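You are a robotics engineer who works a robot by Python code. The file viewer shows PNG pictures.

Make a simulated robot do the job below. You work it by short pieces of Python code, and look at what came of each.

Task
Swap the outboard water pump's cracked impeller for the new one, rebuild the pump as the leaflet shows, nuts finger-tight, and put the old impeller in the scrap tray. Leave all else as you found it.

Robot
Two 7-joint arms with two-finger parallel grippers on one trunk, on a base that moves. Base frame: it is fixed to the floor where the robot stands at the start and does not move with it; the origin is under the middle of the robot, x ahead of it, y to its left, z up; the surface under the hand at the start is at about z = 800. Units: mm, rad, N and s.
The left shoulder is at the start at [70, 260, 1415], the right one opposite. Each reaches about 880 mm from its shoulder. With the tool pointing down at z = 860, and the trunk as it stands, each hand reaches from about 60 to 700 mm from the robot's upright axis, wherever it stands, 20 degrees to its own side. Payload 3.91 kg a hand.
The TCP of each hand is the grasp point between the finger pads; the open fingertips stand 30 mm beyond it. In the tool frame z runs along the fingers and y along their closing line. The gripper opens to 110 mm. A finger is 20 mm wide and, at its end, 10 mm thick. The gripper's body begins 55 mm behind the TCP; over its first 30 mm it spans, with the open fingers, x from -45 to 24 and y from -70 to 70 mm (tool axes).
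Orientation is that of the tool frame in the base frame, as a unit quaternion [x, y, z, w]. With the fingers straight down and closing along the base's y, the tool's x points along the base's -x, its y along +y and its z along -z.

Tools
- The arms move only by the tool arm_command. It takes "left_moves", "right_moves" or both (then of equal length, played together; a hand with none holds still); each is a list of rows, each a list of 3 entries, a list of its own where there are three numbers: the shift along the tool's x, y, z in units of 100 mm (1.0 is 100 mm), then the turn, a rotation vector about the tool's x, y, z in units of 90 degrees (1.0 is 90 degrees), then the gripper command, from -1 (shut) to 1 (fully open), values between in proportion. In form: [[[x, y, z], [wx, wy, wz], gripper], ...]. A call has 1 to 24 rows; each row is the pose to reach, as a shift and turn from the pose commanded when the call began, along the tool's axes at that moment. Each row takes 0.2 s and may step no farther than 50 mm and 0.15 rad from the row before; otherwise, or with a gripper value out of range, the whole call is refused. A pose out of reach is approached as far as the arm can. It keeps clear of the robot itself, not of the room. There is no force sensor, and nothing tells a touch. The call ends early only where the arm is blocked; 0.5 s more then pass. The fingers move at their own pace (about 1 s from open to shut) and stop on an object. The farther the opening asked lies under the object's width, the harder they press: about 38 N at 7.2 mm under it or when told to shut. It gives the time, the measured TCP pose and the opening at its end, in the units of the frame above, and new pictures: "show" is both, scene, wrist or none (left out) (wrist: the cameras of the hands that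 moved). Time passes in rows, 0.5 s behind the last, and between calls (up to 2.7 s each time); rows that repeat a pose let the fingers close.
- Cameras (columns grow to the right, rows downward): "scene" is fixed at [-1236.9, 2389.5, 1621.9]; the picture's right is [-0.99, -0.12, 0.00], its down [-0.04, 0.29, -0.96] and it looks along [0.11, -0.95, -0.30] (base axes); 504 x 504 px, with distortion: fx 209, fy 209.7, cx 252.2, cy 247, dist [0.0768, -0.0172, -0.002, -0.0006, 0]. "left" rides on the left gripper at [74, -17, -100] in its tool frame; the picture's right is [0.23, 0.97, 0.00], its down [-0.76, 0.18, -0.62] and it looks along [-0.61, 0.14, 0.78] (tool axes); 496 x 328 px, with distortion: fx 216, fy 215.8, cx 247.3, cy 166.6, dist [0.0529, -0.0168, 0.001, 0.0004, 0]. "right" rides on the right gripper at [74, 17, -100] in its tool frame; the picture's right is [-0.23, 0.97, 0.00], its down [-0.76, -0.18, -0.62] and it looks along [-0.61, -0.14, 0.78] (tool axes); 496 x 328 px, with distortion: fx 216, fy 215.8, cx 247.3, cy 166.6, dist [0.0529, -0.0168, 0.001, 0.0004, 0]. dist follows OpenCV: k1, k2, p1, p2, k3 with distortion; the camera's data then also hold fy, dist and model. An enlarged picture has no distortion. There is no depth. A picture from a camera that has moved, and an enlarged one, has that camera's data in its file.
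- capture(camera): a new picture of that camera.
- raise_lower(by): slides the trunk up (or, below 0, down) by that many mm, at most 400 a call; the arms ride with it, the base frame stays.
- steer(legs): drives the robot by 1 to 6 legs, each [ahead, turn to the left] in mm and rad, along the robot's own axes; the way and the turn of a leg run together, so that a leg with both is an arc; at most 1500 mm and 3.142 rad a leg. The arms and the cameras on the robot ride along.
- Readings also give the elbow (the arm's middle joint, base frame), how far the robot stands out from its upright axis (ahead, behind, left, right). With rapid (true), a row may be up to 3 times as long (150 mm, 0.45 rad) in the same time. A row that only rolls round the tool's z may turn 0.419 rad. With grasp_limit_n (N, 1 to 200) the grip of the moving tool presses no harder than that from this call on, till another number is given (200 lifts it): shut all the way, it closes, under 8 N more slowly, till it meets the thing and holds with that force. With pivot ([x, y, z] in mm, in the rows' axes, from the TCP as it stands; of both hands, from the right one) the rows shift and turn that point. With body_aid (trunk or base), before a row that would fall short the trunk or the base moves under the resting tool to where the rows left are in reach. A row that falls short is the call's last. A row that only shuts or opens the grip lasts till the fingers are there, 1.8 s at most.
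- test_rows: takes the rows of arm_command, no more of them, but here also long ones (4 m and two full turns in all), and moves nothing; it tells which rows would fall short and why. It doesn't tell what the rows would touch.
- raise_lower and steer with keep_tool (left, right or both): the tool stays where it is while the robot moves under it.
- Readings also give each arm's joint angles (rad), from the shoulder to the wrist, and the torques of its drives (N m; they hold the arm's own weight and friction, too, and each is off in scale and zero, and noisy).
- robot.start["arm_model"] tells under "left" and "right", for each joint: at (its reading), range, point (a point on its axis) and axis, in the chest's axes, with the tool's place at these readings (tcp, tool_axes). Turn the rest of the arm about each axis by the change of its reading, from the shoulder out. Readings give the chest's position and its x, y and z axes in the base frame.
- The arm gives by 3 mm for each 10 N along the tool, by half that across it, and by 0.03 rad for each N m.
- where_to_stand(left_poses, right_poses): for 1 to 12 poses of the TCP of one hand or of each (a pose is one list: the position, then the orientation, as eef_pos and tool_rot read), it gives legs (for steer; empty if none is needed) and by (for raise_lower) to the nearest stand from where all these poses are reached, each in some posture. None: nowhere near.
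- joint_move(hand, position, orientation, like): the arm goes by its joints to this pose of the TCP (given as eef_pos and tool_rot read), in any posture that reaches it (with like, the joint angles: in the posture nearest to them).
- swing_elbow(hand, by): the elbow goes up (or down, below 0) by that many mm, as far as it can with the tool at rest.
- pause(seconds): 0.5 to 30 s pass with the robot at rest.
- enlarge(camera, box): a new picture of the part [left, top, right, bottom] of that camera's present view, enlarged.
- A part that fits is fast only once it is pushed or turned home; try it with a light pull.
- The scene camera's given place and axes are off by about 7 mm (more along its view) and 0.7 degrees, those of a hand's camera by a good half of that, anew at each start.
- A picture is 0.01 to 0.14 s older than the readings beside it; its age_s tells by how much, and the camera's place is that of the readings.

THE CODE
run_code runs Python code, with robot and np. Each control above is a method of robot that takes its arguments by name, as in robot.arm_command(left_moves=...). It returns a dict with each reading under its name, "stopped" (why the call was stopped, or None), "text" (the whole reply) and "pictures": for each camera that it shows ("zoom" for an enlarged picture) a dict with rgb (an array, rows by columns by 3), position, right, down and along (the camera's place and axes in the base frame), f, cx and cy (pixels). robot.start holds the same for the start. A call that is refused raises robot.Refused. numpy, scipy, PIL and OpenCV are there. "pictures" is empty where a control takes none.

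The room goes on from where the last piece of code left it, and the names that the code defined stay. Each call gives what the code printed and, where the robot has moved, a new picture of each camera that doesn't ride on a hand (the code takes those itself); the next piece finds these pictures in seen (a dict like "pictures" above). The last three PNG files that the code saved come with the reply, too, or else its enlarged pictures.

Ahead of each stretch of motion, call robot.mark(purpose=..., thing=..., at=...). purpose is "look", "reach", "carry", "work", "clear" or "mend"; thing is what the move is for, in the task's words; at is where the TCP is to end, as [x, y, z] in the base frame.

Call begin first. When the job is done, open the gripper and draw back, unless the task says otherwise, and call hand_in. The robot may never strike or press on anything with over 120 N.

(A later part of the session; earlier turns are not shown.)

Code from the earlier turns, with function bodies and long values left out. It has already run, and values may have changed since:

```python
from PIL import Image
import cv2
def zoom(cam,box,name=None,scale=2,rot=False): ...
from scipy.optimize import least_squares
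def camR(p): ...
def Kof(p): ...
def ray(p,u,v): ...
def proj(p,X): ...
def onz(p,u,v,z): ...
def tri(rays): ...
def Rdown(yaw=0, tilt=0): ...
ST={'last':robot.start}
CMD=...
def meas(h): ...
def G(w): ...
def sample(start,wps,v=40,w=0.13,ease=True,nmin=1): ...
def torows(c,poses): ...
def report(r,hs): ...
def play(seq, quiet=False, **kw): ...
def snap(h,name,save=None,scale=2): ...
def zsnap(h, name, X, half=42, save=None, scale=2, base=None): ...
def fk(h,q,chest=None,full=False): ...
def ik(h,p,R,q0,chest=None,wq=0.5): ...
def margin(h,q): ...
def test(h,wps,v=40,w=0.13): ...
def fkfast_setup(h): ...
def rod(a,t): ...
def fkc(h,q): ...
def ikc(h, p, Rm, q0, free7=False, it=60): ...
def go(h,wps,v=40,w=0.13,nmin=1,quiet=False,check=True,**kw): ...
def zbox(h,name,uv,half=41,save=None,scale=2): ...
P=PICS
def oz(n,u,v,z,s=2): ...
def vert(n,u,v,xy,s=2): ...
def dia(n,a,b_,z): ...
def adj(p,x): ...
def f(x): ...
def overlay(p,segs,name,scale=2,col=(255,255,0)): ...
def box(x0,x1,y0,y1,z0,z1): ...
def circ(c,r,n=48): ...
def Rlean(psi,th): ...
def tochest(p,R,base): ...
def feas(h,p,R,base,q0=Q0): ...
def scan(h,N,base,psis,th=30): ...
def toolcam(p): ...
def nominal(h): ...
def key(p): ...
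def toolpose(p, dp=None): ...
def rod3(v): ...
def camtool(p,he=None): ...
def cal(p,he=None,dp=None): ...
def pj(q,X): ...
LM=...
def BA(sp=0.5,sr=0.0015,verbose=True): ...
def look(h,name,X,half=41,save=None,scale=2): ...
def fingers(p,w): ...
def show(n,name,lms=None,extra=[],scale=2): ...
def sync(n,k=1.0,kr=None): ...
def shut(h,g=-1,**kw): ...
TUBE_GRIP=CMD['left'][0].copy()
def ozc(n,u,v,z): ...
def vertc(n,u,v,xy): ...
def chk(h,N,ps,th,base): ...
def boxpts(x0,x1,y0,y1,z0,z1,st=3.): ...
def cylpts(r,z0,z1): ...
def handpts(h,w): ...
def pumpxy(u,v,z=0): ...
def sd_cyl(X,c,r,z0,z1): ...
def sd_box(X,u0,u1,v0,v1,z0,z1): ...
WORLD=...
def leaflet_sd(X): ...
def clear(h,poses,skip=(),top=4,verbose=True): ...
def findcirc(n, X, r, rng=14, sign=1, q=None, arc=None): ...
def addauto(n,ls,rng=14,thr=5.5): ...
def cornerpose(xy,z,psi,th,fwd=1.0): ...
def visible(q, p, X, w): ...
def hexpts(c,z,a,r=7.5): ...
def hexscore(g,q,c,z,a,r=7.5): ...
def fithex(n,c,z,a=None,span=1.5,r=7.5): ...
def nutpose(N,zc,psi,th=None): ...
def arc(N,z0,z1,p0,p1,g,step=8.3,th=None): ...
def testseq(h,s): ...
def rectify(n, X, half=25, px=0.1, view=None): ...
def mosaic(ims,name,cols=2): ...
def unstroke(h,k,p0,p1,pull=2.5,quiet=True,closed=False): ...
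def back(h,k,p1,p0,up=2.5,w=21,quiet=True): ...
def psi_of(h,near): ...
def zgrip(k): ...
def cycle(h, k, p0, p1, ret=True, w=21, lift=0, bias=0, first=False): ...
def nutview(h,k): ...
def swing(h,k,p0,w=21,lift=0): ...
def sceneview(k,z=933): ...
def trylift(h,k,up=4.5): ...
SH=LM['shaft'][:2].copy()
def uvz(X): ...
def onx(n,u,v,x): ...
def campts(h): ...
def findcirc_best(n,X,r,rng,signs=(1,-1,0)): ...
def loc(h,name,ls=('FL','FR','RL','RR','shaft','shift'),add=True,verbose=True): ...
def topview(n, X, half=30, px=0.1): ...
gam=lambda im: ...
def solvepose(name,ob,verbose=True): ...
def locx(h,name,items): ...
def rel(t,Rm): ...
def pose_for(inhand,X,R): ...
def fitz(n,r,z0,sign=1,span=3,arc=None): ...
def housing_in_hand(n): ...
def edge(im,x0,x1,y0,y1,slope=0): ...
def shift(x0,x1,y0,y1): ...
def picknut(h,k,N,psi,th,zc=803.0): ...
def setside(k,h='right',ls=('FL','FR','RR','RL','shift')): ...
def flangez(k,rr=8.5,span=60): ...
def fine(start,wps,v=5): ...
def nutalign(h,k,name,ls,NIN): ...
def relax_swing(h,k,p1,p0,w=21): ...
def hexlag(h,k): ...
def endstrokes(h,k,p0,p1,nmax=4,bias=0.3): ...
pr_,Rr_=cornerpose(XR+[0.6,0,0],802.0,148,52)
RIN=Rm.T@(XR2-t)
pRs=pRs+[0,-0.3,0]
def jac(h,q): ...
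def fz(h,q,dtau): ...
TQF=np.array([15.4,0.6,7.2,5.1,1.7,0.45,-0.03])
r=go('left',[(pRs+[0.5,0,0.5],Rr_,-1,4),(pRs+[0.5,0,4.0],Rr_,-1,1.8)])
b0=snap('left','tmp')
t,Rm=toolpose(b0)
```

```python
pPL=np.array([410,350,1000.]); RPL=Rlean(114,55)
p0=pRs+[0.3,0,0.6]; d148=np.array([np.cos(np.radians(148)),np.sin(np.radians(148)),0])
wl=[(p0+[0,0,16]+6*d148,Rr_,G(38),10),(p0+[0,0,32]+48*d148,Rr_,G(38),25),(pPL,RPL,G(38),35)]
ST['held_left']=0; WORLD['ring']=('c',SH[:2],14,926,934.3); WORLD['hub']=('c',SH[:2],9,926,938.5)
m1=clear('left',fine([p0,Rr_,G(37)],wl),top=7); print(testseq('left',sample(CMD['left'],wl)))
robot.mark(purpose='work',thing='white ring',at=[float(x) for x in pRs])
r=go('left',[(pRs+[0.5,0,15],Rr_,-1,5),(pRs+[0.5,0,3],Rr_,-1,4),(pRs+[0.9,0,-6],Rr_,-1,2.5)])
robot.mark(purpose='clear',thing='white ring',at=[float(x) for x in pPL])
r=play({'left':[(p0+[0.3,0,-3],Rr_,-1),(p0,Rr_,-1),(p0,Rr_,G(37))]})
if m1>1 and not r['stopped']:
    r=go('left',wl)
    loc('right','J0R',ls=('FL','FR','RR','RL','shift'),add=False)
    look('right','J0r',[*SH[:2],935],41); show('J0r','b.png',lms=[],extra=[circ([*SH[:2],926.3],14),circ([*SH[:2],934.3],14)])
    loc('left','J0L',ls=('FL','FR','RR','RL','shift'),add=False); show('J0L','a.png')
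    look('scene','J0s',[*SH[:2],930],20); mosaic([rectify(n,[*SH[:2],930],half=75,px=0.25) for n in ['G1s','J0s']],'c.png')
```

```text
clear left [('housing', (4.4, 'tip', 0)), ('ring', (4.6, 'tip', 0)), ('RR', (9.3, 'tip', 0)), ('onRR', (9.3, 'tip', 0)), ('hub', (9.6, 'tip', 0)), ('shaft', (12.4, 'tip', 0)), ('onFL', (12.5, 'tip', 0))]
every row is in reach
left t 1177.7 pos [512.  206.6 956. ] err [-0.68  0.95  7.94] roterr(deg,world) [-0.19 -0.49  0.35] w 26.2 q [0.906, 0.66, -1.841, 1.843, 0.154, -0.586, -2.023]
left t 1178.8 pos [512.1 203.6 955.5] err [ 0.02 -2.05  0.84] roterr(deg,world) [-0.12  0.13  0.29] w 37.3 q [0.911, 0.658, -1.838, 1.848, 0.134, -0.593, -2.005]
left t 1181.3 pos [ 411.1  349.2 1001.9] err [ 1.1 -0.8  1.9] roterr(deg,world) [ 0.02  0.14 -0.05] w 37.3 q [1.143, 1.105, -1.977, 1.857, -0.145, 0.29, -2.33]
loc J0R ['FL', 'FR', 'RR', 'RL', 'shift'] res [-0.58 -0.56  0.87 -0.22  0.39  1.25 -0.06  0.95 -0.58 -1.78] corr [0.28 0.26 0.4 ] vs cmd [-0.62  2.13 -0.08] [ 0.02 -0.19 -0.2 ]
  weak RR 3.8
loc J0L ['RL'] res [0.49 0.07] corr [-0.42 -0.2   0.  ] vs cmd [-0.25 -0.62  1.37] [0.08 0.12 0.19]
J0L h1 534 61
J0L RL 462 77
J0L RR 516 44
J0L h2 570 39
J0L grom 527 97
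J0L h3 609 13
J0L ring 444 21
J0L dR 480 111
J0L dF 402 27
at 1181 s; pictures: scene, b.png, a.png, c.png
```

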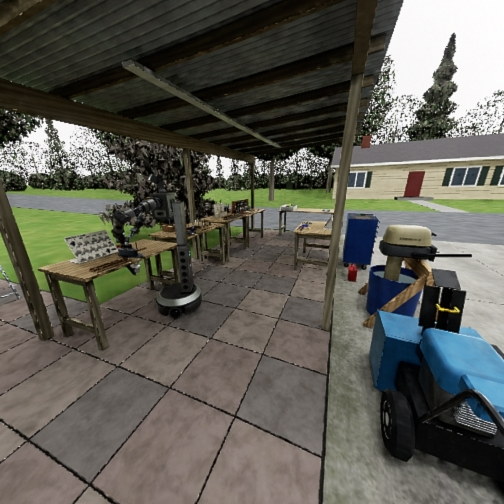

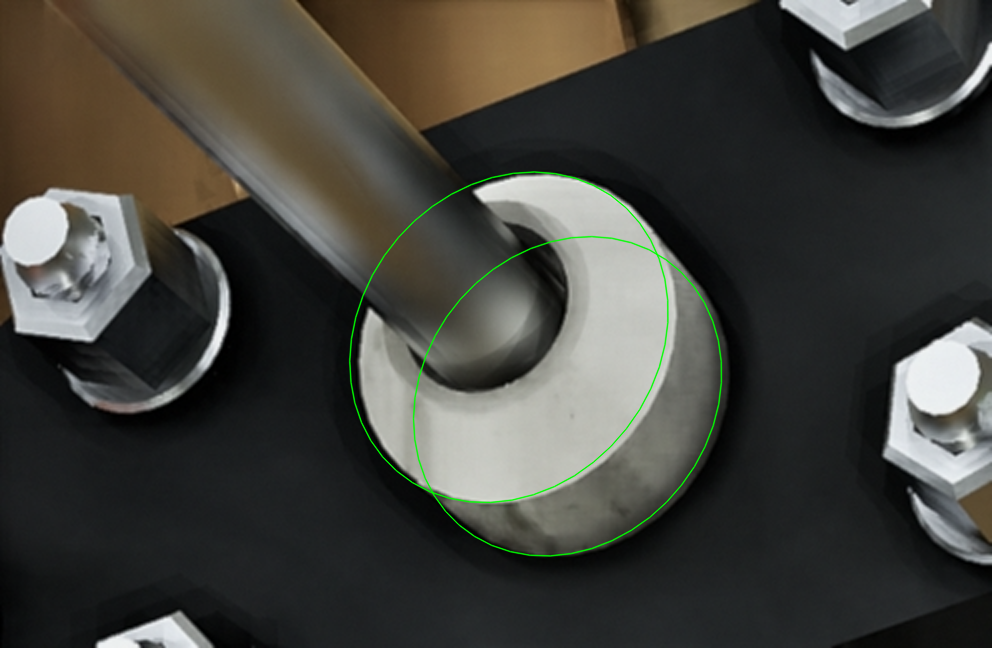

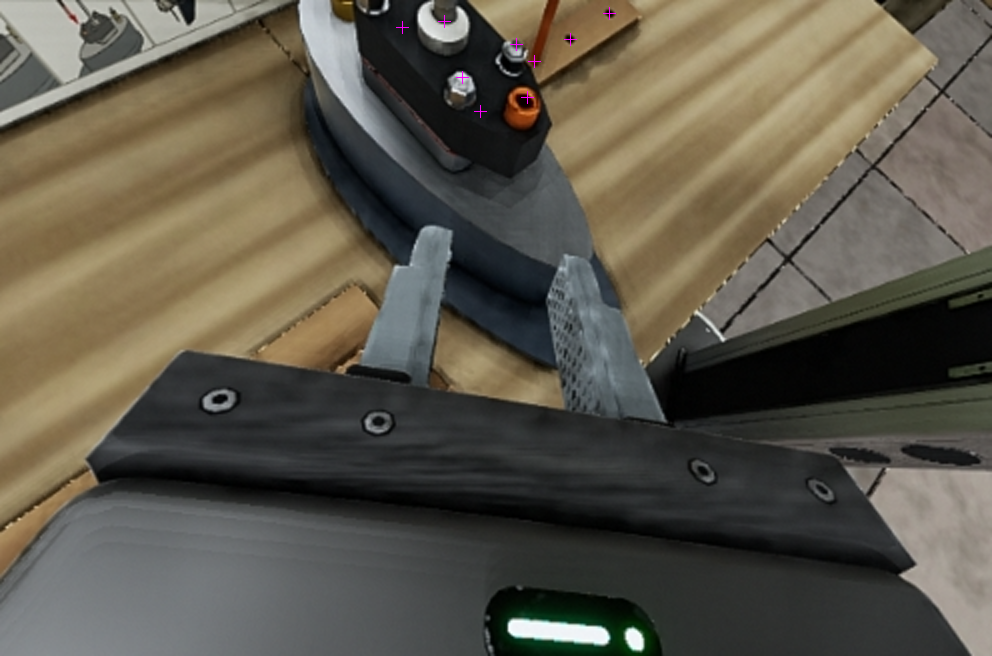

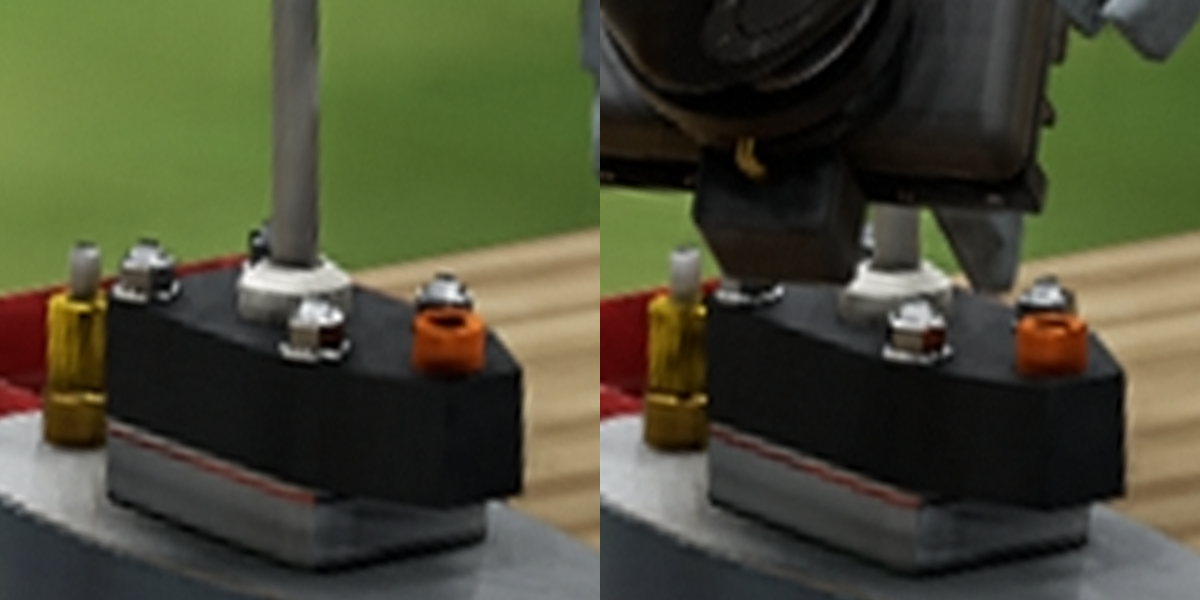

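```python
Gm=np.array([*LM['tube'][:2],939.0])
def locm(h,name,items):
    b0=snap(h,name); ob=[]
    for i,(l,X,rr) in enumerate(items):
        n='%s_%d'%(name,i); look(h,n,X,41); d=np.linalg.norm(X-cal(n)['position'])
        uv,s=findcirc_best(n,X,rr,int(2.2*1280/d)); print('  ',l,round(s,1),uv-proj(cal(n),X)[0]*2)
        if s>3: ob.append((n,X,*uv))
    return solvepose(n,ob)
locm('left','J1L',[(l,LM[l],3.0) for l in ('RL','RR')])
look('left','J1g',Gm,41); look('right','J1gr',Gm,41)
show('J1g','a.png',lms=[],extra=[circ(Gm,4.5),circ(Gm,9),circ([*Gm[:2],926.3],9),circ(LM['RR'],3),circ(LM['RL'],3)]); show('J1gr','b.png',lms=[],extra=[circ(Gm,4.5),circ(Gm,9),circ([*Gm[:2],926.3],9),circ(LM['RR'],3)])
look('scene','J1s',[*Gm[:2],930],14)
ims=[]
for n in ['SZ2','E3s','G1s','J1s']:
    im=cv2.resize(rectify(n,[*Gm[:2],932],half=18),(300,300),interpolation=cv2.INTER_CUBIC)
    for zz in (925,930,935,940): y=int((950-zz)/36*300); cv2.line(im,(0,y),(50,y),(255,255,0),1); cv2.line(im,(250,y),(300,y),(255,255,0),1)
    ims.append(im)
mosaic(ims,'c.png',cols=4)
```

```text
RL 9.7 [-0.4  0. ]
   RR 3.6 [-0.4 -1. ]
res [ 0.24 -0.4   0.25  0.51] corr [-0.43 -0.2  -0.01] vs cmd [-0.25 -0.62  1.35]
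at 1181 s; pictures: a.png, b.png, c.png
```

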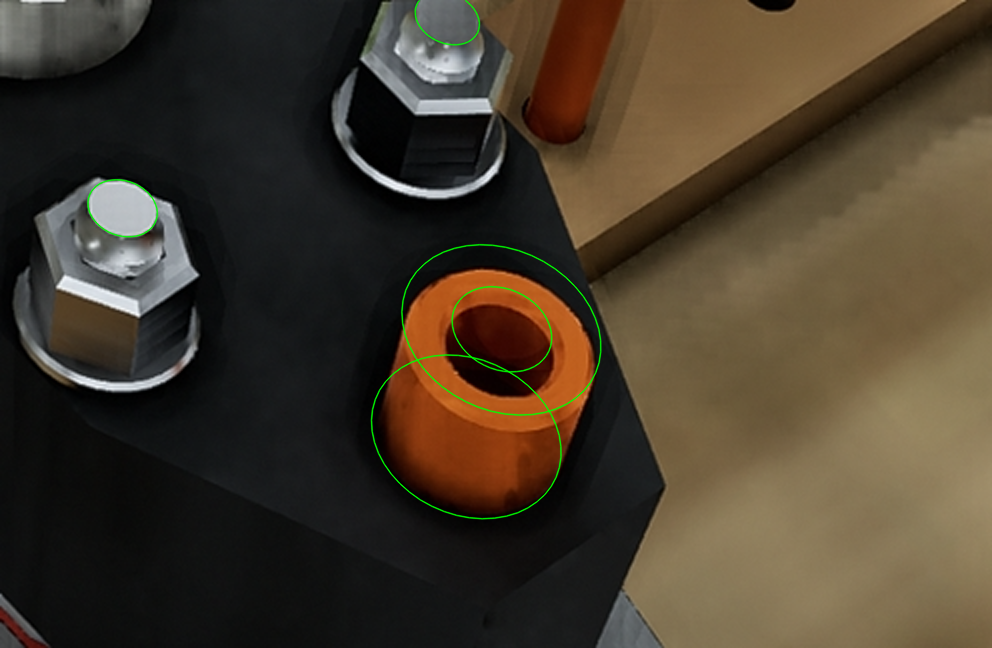

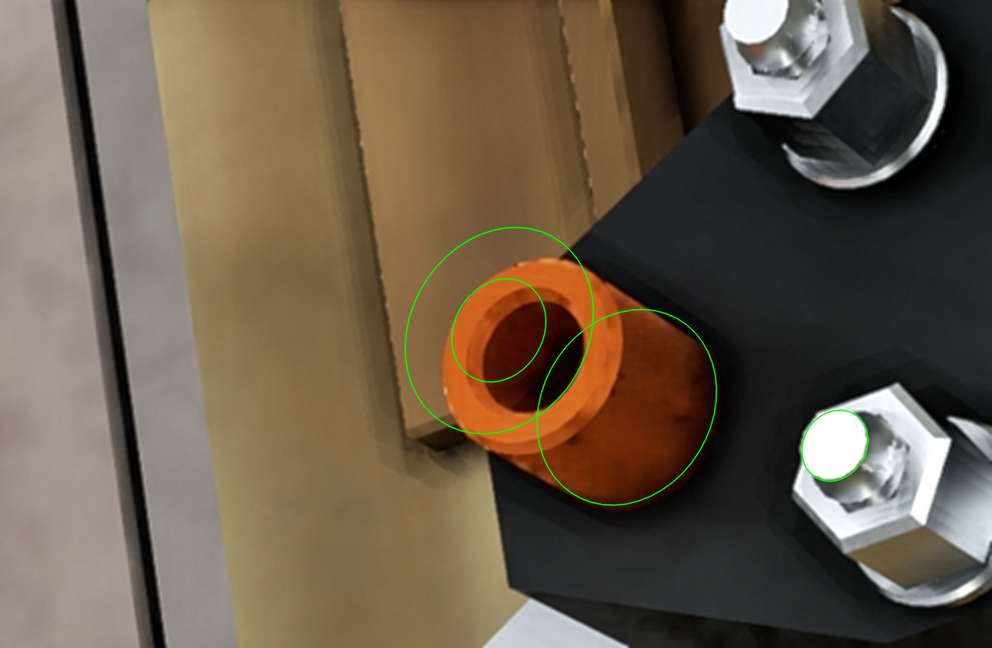

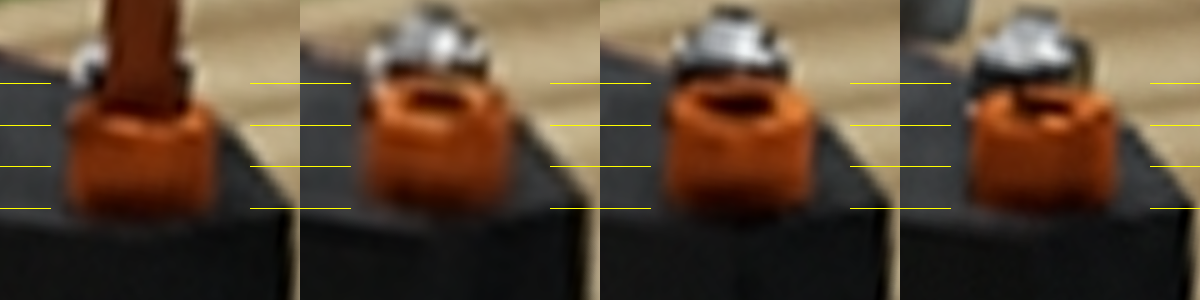

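```python
def fit2(names,X0,rr,sign,rng=12):
    obs=[]
    for n in names:
        uv,s=findcirc(n,X0,rr,rng,sign); obs.append((n,uv)); print('  ',n,uv,round(s,1))
    f=lambda x:np.concatenate([proj(cal(n),x)[0]*2-uv for n,uv in obs])
    s=least_squares(f,X0); return s.x,s.fun
for rr in (4.6,4.9):
    GM,res=fit2(['J1g','J1gr'],np.array([*Gm[:2],936.3]),rr,-1,8); print(rr,GM,res)
print(TUBE_GRIP, LM['tube2'], LM['h1'])
show('J1g','a.png',lms=[],extra=[circ(GM,4.9),circ(GM,8.2)])
Tt=LM['tube2']; RT=Rdown(-150)
pT=np.array([Tt[0],Tt[1],Tt[2]-10])
c0=CMD['right']
wr=[(pT+[8,0,72],Rlean(-140,10),G(28),25),(pT+[0,0,50],RT,G(28),15)]
WORLD['grom']=('c',GM[:2],9,900,936.5)
clear('right',fine(c0,wr+[(pT,RT,G(28))]),top=5)
pI=np.array([GM[0],GM[1],1025.4-10])
print(testseq('right',sample(c0,wr+[(pT,RT,G(28)),(pT+[0,0,60],RT,G(28)),(pI+[15,-50,45],RT,-1),(pI+[0,0,35],RT,-1),(pI+[0,0,-10],RT,-1)])))
ST['held_right']=8; clear('right',[(pI+[0,0,z],RT,G(28)) for z in (40,20,0,-10)],top=5)
```

```text
J1g [502.41 353.09] 4.3
   J1gr [535.35 353.6 ] 4.8
4.6 [463.74 213.2  935.85] [-4.53 -0.73 -2.69  3.41]
   J1g [499.21 350.49] 7.3
   J1gr [532.75 356.2 ] 7.4
4.9 [463.79 213.11 935.98] [-0.87 -0.14 -0.52  0.66]
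[ 464.02  213.13 1019.  ] [515.56  44.55 908.69] [515.39  45.24 811.49]
clear right [('tube', (8.3, 'tip', 29)), ('hboard', (57.7, 'tip', 37)), ('housing', (61.5, 'body', 37)), ('onRR', (67.8, 'body', 37)), ('table', (68.7, 'tip', 37))]
every row is in reach
clear right [('shaft', (15.3, 'body', 3)), ('RR', (37.1, 'tip', 3)), ('grom', (39.2, 'tip', 3)), ('onRR', (40.4, 'tip', 3)), ('RL', (42.8, 'tip', 3))]
at 1181 s; pictures: scene, a.png
```

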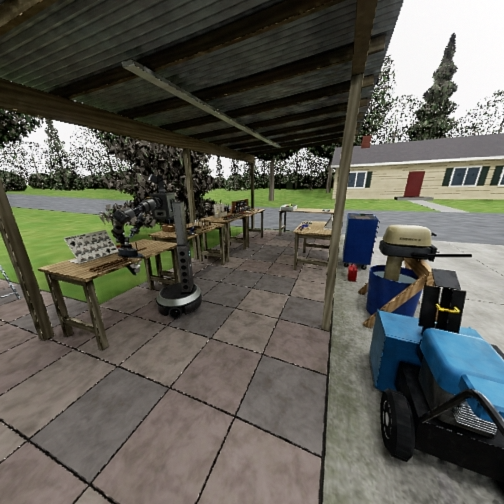

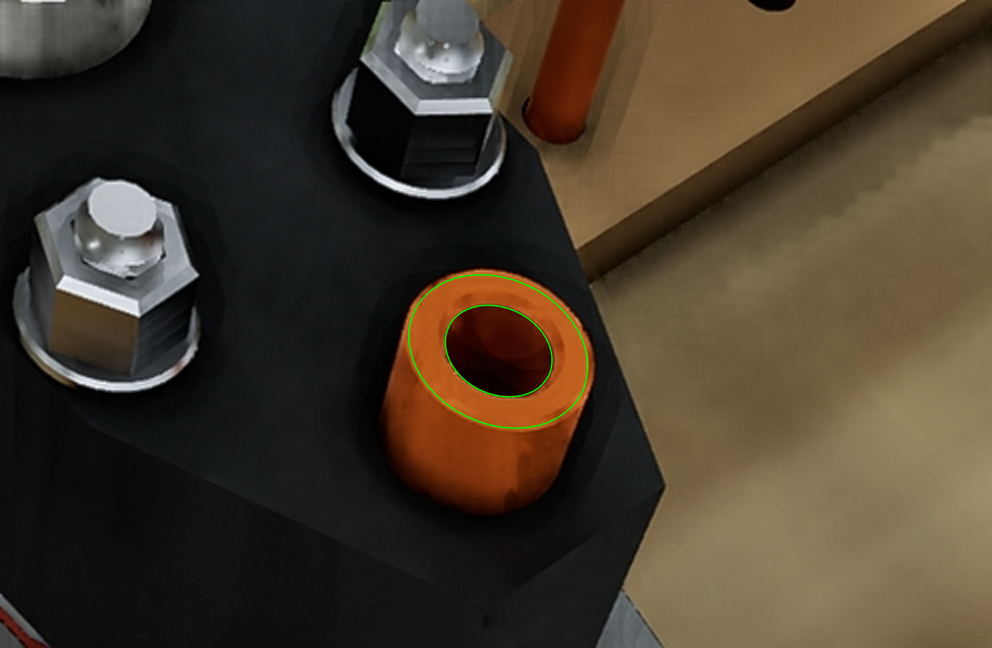

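```python
ST['held_right']=0
robot.mark(purpose='reach',thing='water tube',at=[float(x) for x in pT])
r=go('right',wr)
snap('right','K0r','b.png')
look('right','K0t',Tt,41); look('right','K0h',LM['h1'],41)
show('K0t','a.png',lms=[],extra=[circ(Tt,4.3),circ([*LM['h1'][:2],810],4.3)])
show('K0h','c.png',lms=[],extra=[circ(Tt,4.3),circ([*LM['h1'][:2],810],4.3)])
print(toolpose(P['K0t'])[0]-CMD['right'][0])
```

```text
right t 1183.8 pos [513.   46.5 949. ] err [-2.56  1.95  0.31] roterr(deg,world) [ 0.03 -0.11 -0.34] w 27.5 q [1.365, 0.089, -2.019, 1.55, -1.1, -0.195, -0.408]
[-2.17  2.15 -0.07]
at 1184 s; pictures: scene, b.png, a.png, c.png
```

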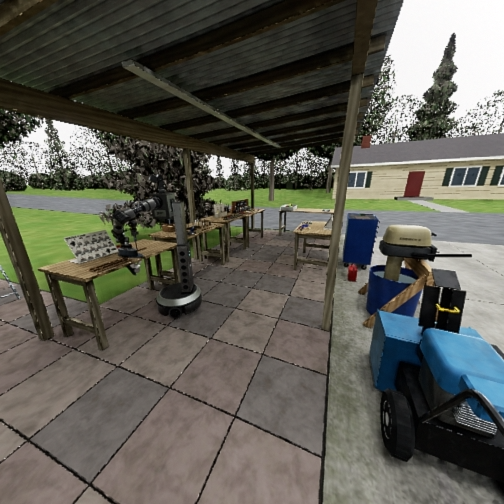

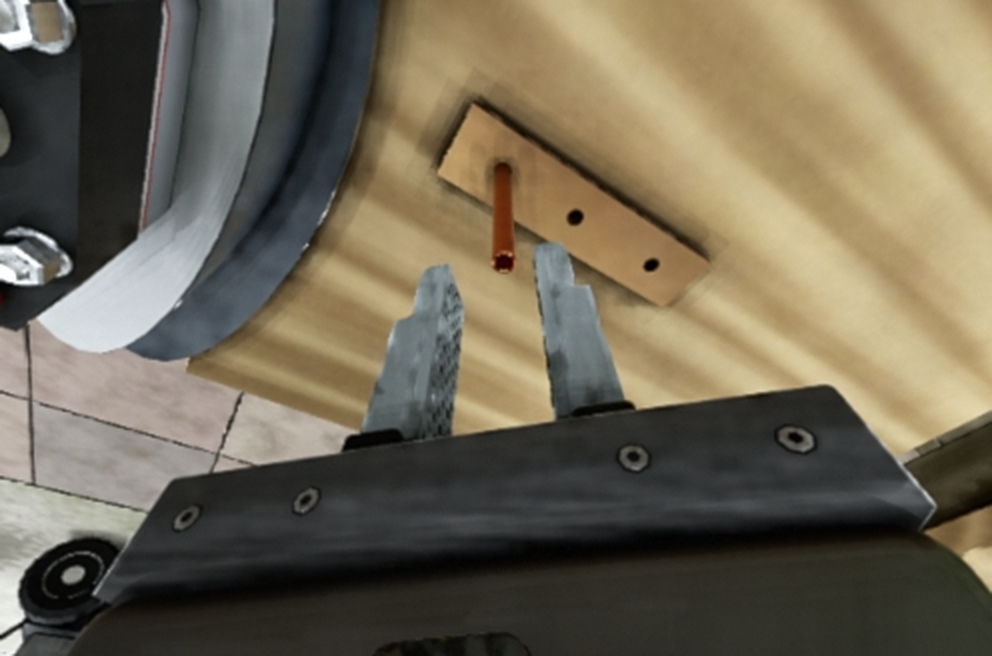

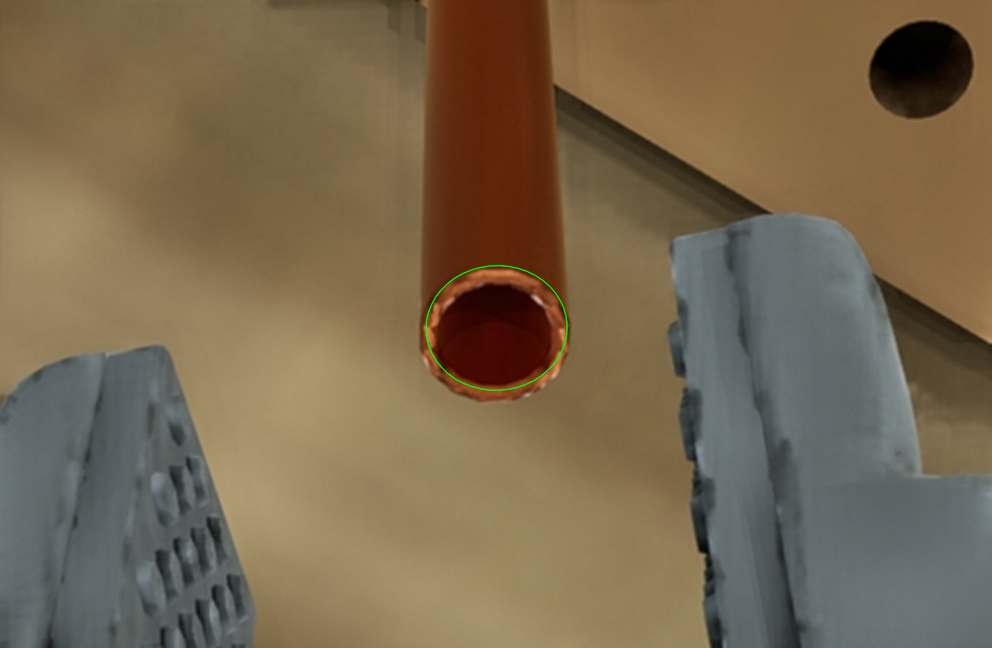

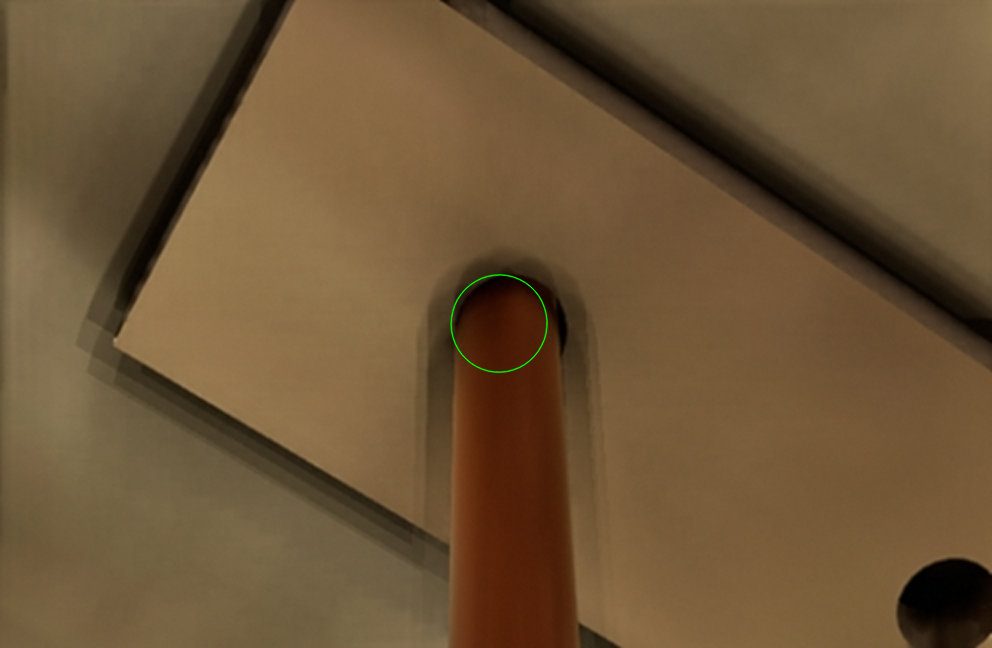

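```python
T0=ozc('K0t',495,335,Tt[2]); print(T0-Tt)
pT=np.array([T0[0],T0[1],Tt[2]-10])+[1.0,-1.0,0]
r=go('right',[(pT+[0,0,14],RT,G(26),12),(pT,RT,G(24),4)])
look('right','K1t',T0,41); t,Rm=toolpose(P['K1t'])
uv,s=findcirc('K1t',T0,3.6,25,-1); T1=ozc('K1t',*uv,T0[2]); print(uv,s,'tube top in tool',Rm.T@(T1-t),'err',t-CMD['right'][0])
show('K1t','a.png',lms=[],extra=[circ(T1,4.5),circ(T1,3.6)])
```

```text
[-0.45 -0.07  0.  ]
right t 1186.0 pos [515.8  46.  897.8] err [-0.31  2.52 -0.89] roterr(deg,world) [-0.17  0.19 -0.2 ] w 23.9 q [1.272, 0.065, -2.066, 1.407, -1.019, -0.211, -0.515]
[477.76 332.96] 4.625216799058467 tube top in tool [ -0.65  -0.03 -10.6 ] err [-1.    2.11 -0.6 ]
at 1186 s; pictures: scene, a.png
```

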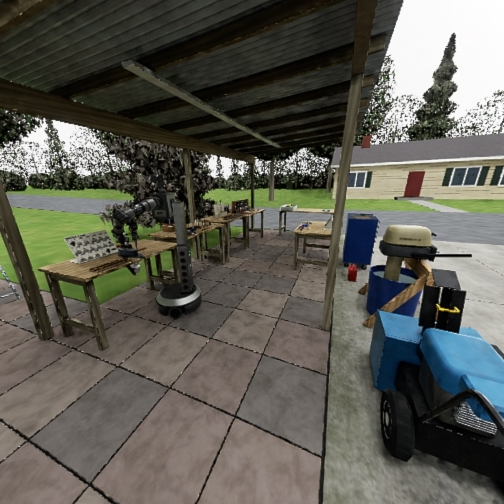

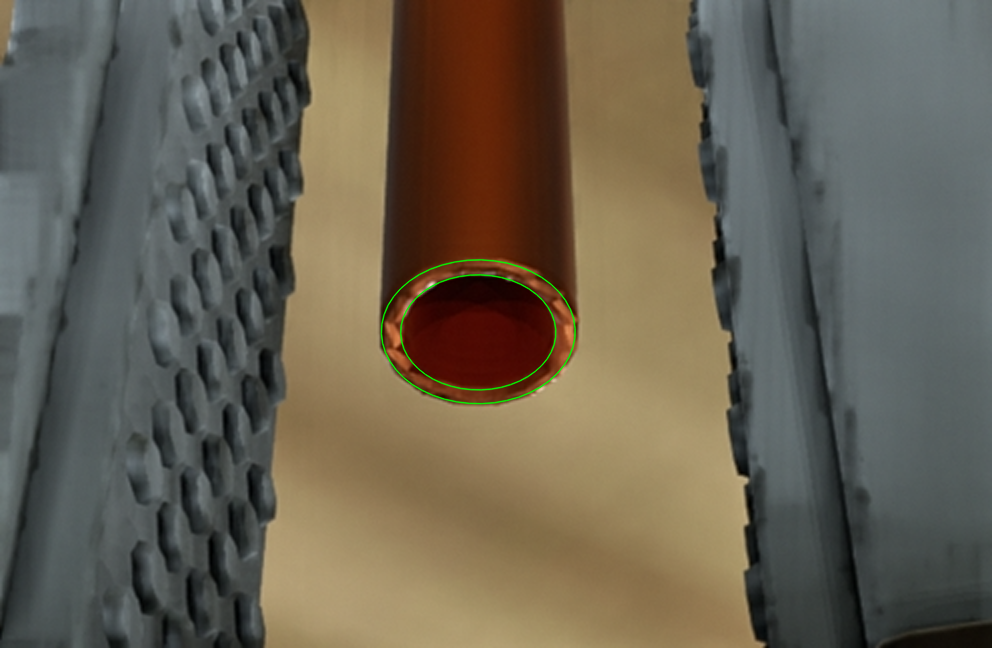

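```python
r=shut('right',-1); WORLD.pop('tube',None); ST['held_right']=8
look('right','K2t',T0,41); t,Rm=toolpose(P['K2t']); uv,s=findcirc('K2t',T0,3.6,25,-1); T1=ozc('K2t',*uv,T0[2]); TIN=Rm.T@(T1-t); print('top in tool',TIN,s,'err',t-CMD['right'][0])
TL=108.3
phv=np.array([GM[0],GM[1],GM[2]+8+TL+TIN[2]])+[0.5,-0.5,0]; print(phv)
wr=[(pT+[0,0,16],RT,-1,5),(pT+[-3,6,60],RT,-1,25),(np.array([498,95,1042.]),RT,-1,40),(phv+[6,-36,16],RT,-1,40),(phv+[0,-2,7],RT,-1,15),(phv,RT,-1,3)]
m=clear('right',fine(CMD['right'],wr),top=4)
if m>5 and 6<r['right_grip_width']<10:
    robot.mark(purpose='carry',thing='water tube',at=[float(x) for x in phv])
    r=go('right',wr); print(r['right_joint torques'])
    t,Rm=loc('right','K3R',ls=('FL','FR','RR','RL'),add=False)
    locm('left','K3L',[(l,LM[l],3.0) for l in ('RL','RR')])
    look('right','K3r',GM+[0,0,4],41); look('left','K3l',GM+[0,0,6],41)
    TB=t+Rm@(TIN+[0,0,TL]); print('bottom pred',TB-GM)
    for n,f_ in (('K3r','a.png'),('K3l','b.png')): show(n,f_,lms=[],extra=[circ(GM,4.9),circ(TB,4.5)])
    Image.fromarray(cv2.resize(P['K3R']['rgb'],None,fx=2,fy=2)).save('c.png')
```

```text
right t 1186.6 pos [516.   46.1 897.8] err [-0.11  2.62 -0.89] roterr(deg,world) [-0.14  0.08 -0.2 ] w 8.0 q [1.272, 0.063, -2.066, 1.405, -1.021, -0.211, -0.515]
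top in tool [ -0.82  -0.22 -10.61] 3.4817896416331777 err [-0.78  2.19 -0.61]
[ 464.29  212.61 1041.67]
clear right [('shaft', (35.6, 'finger', 54)), ('hboard', (60.2, 'tip', 0)), ('housing', (63.4, 'body', 0)), ('onRR', (69.6, 'body', 0))]
right t 1190.4 pos [ 464.4  213.5 1041.9] err [0.11 0.89 0.23] roterr(deg,world) [-0.03  0.11 -0.2 ] w 8.1 q [1.518, -0.344, -1.951, 1.262, -1.21, 0.063, -0.248]
[22.67, 0.47, 9.57, -0.15, -0.51, 0.04, 0.11]
  weak RL 2.5
loc K3R ['RR'] res [-0.01 -0.34] corr [ 0.34  0.11 -0.12] vs cmd [ 0.66  1.12 -0.2 ] [ 0.01  0.04 -0.15]
   RL 10.0 [-6.  -2.8]
   RR 2.9 [-5.6 -4.4]
res [0.42 0.14] corr [-0.4  -0.13 -0.06] vs cmd [-0.02 -0.35  1.11]
bottom pred [0.26 0.42 7.8 ]
at 1190 s; pictures: scene, a.png, b.png, c.png
```

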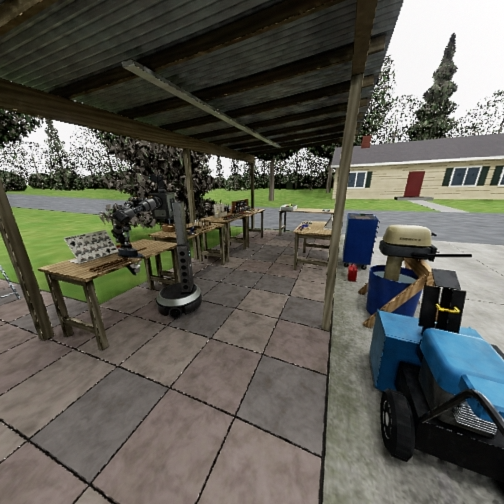

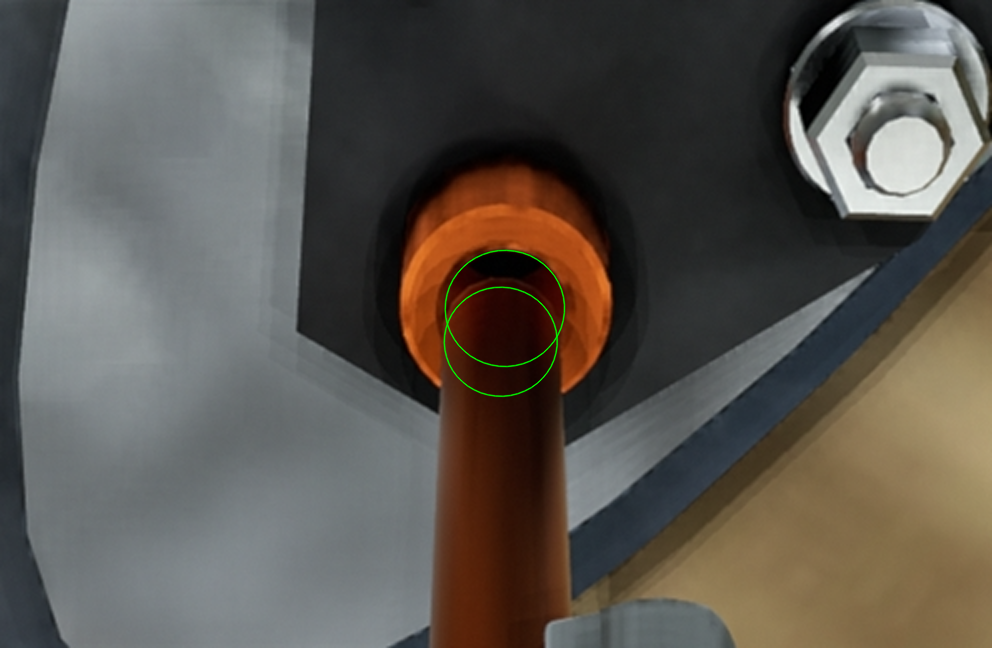

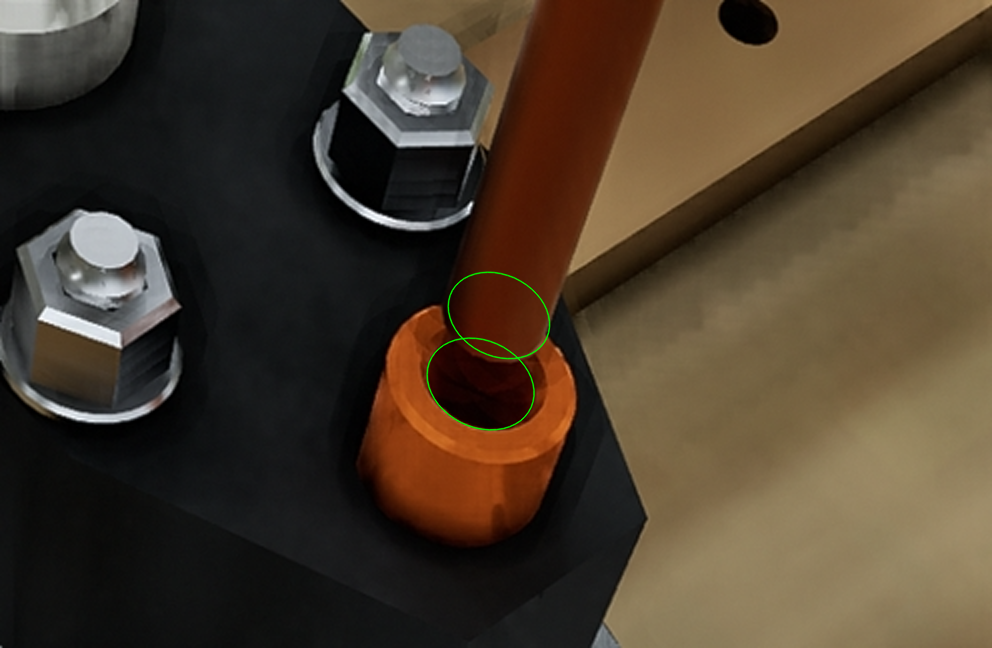

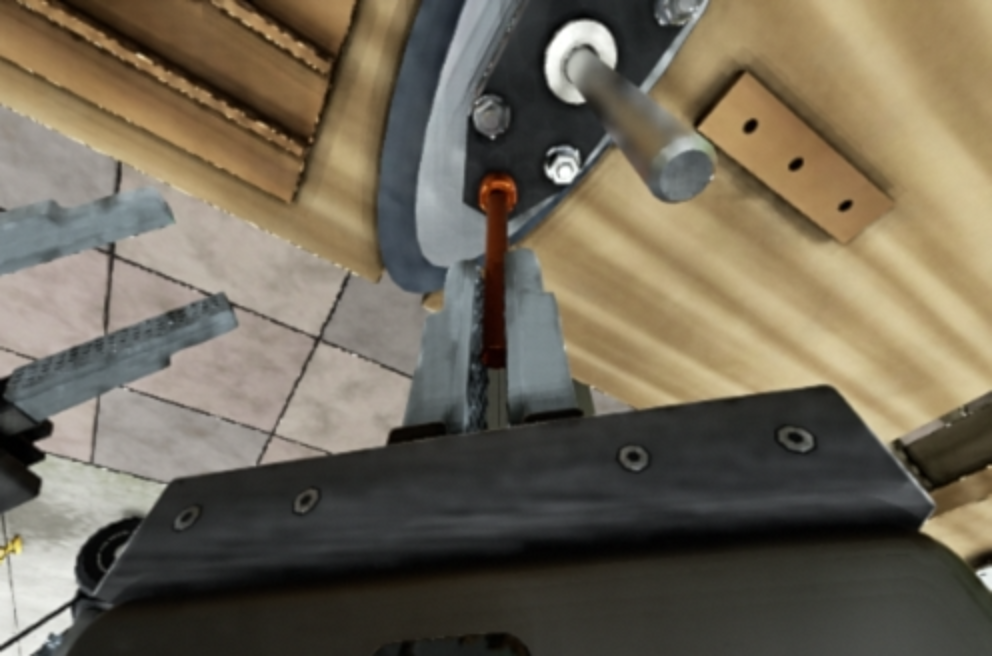

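```python
TBIN=TIN+[0.5,0,TL]
ph1=phv+[-0.6,-0.6,-6.8]
robot.mark(purpose='work',thing='water tube',at=[float(x) for x in (ph1+[0,0,-20])])
r=go('right',[(ph1+[0,0,3],RT,-1,1.5),(ph1,RT,-1,1.2)]); TQR=np.array(r['right_joint torques']); print(TQR)
def tubecheck(nm):
    t,Rm=loc('right',nm+'R',ls=('FL','FR','RR','RL'),add=False)
    loc('left',nm+'L',ls=('RL',),add=False,verbose=False)
    look('right',nm+'r',GM+[0,0,4],41); look('left',nm+'l',GM+[0,0,6],41)
    TB=t+Rm@TBIN; r=ST['last']; print('bottom pred',TB-GM,'top z',(t+Rm@TIN)[2],'tq',r['right_joint torques'],'F',fz('right',r['right_joint angles'],np.array(r['right_joint torques'])-TQR)[::2])
    for n,f_ in ((nm+'r','a.png'),(nm+'l','b.png')): show(n,f_,lms=[],extra=[circ(GM,4.9),circ([*TB[:2],max(TB[2],GM[2])],4.5)])
    return TB-GM
e_=tubecheck('K4')
```

```text
right t 1192.0 pos [ 463.   213.4 1034.5] err [-0.69  1.39 -0.37] roterr(deg,world) [-0.03  0.11 -0.09] w 8.1 q [1.504, -0.347, -1.962, 1.25, -1.201, 0.056, -0.255]
[23.28 -0.64  9.17  0.32 -0.44 -0.04  0.14]
  weak RL 2.5
loc K4R ['RR'] res [ 0.1  -0.83] corr [ 1.12  0.16 -0.29] vs cmd [ 0.54  1.35 -0.33] [-0.02 -0.   -0.01]
bottom pred [0.06 0.24 0.87] top z 1045.1422754076996 tq [23.28, -0.64, 9.17, 0.32, -0.44, -0.04, 0.14] F (array([0., 0., 0.]), np.float64(0.0))
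at 1192 s; pictures: scene, a.png, b.png
```

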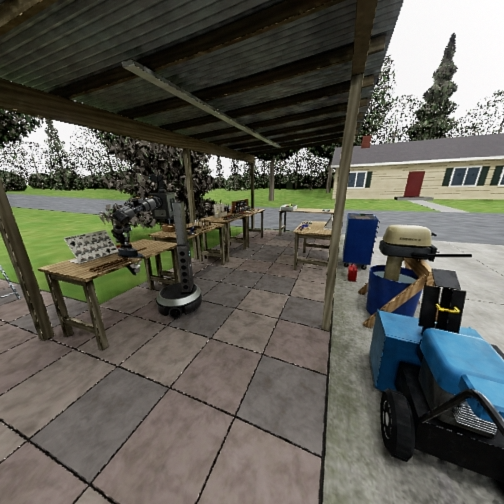

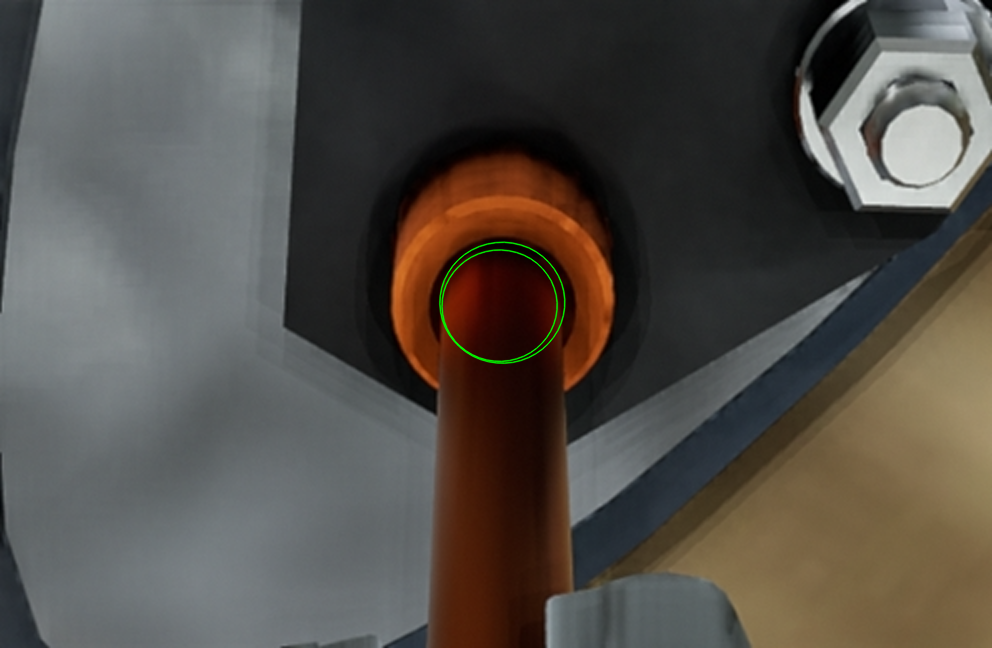

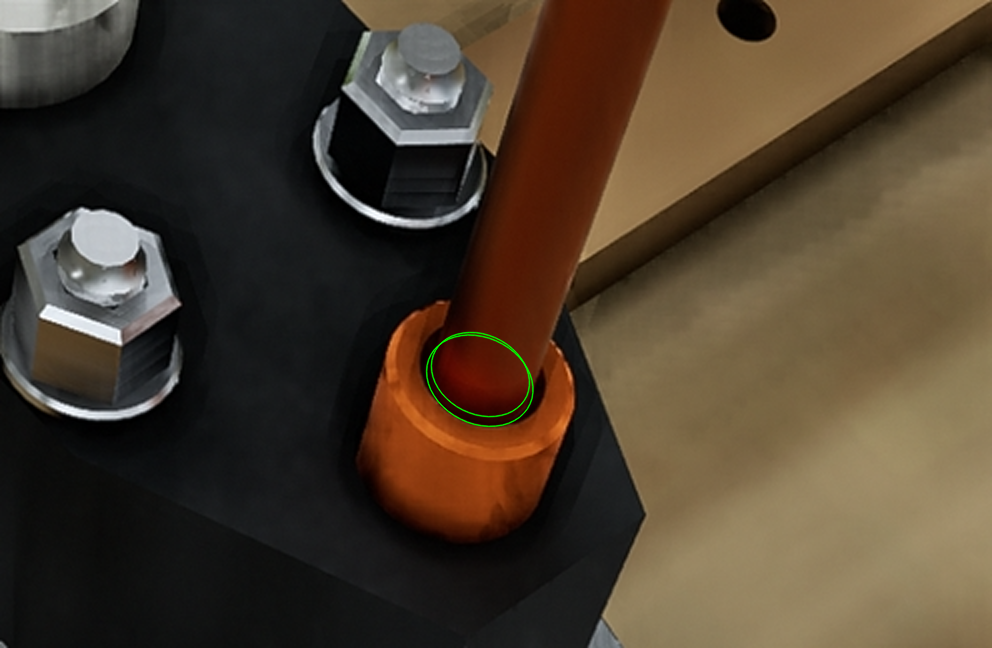

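```python
r=go('right',[(ph1+[0,-0.1,-5],RT,-1,1.4),(ph1+[0,-0.1,-14],RT,-1,2.5)])
e_=tubecheck('K5')
```

```text
right t 1194.1 pos [ 464.   213.3 1021.5] err [0.31 1.39 0.63] roterr(deg,world) [ 0.08  0.14 -0.2 ] w 8.1 q [1.478, -0.354, -1.983, 1.222, -1.183, 0.045, -0.271]
  weak RL 2.5
loc K5R ['RR'] res [ 0.25 -0.67] corr [ 1.   -0.04 -0.24] vs cmd [0.49 1.78 0.11] [ 0.05  0.09 -0.03]
bottom pred [ -0.15   0.7  -12.69] top z 1031.584710091002 tq [22.62, -0.55, 8.49, -0.03, -0.42, -0.01, 0.09] F (array([-0.41, -0.07,  2.36]), np.float64(2.060028494615817))
at 1194 s; pictures: scene, a.png, b.png
```

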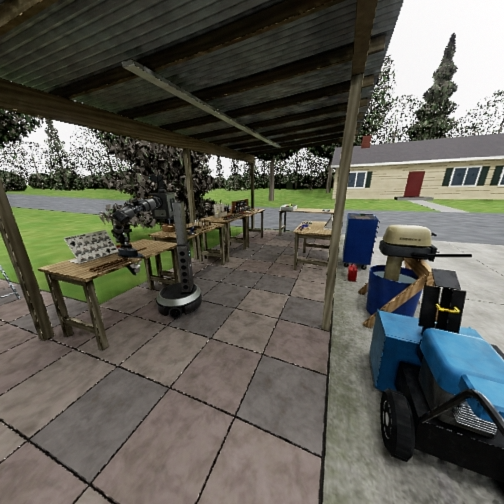

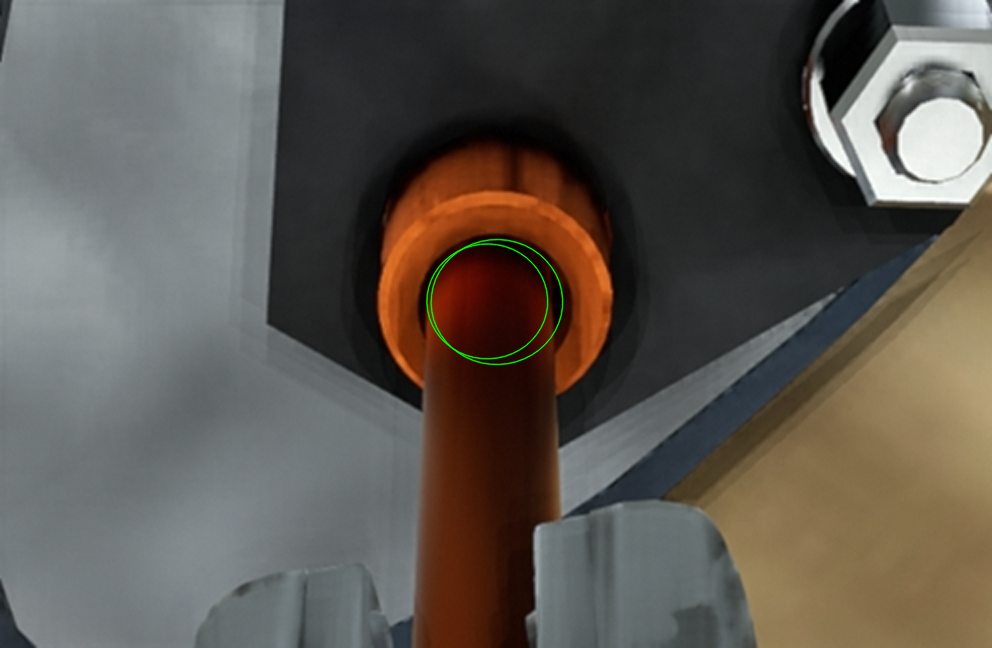

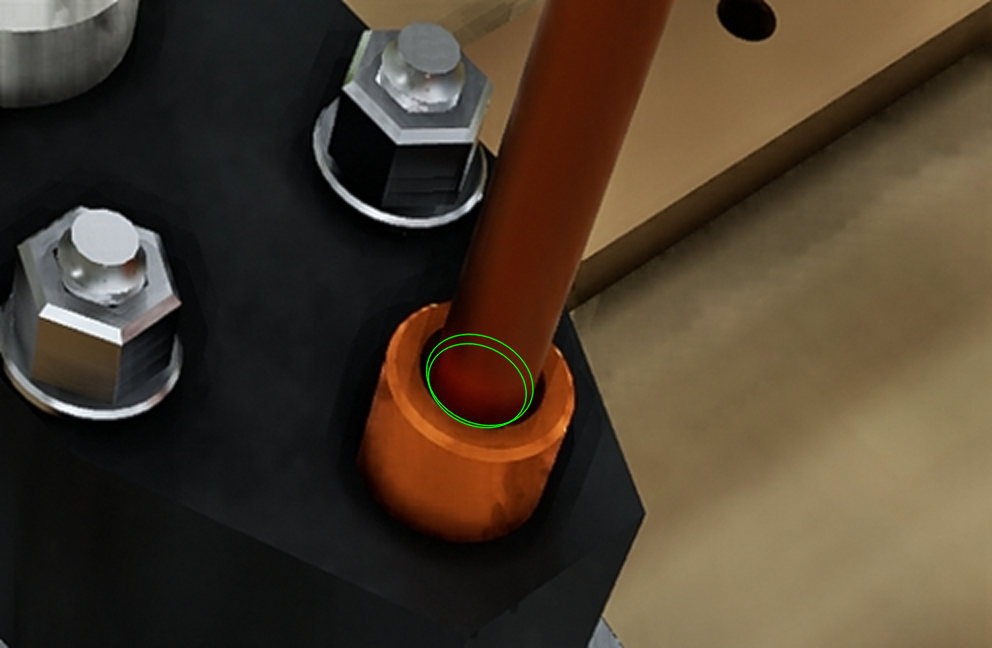

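```python
pHome=ph1+[0,-0.5,-20.2]
r=go('right',[(pHome+[0,0,-6],RT,-1,2.0)])
e_=tubecheck('K6')
look('right','K6t',meas('right')[0]+[0,0,10],41); t,Rm=toolpose(P['K6t']); X=t+Rm@TIN; uv,s=findcirc('K6t',X,3.6,20,-1); print('top in hand shift px',uv-proj(cal('K6t'),X)[0]*2,s); show('K6t','c.png',lms=[],extra=[circ(X,4.5)])
```

```text
right t 1195.9 pos [ 464.5  213.2 1013.5] err [0.81 1.69 4.83] roterr(deg,world) [-0.08 -0.14 -0.2 ] w 8.1 q [1.464, -0.36, -1.993, 1.204, -1.176, 0.04, -0.279]
  weak RL 2.3
loc K6R ['RR'] res [-0.22 -0.18] corr [ 0.09  0.29 -0.11] vs cmd [-0.18  1.84  5.08] [-0.01 -0.22 -0.09]
bottom pred [ -0.29   0.25 -19.92] top z 1024.35827167468 tq [17.8, 0.75, 5.63, 0.7, -0.32, 0.05, 0.12] F (array([-0.52,  0.26, 15.45]), np.float64(15.239208594361532))
top in hand shift px [ 2.8 -1. ] 2.526258437841232
at 1196 s; pictures: scene, a.png, b.png, c.png
```

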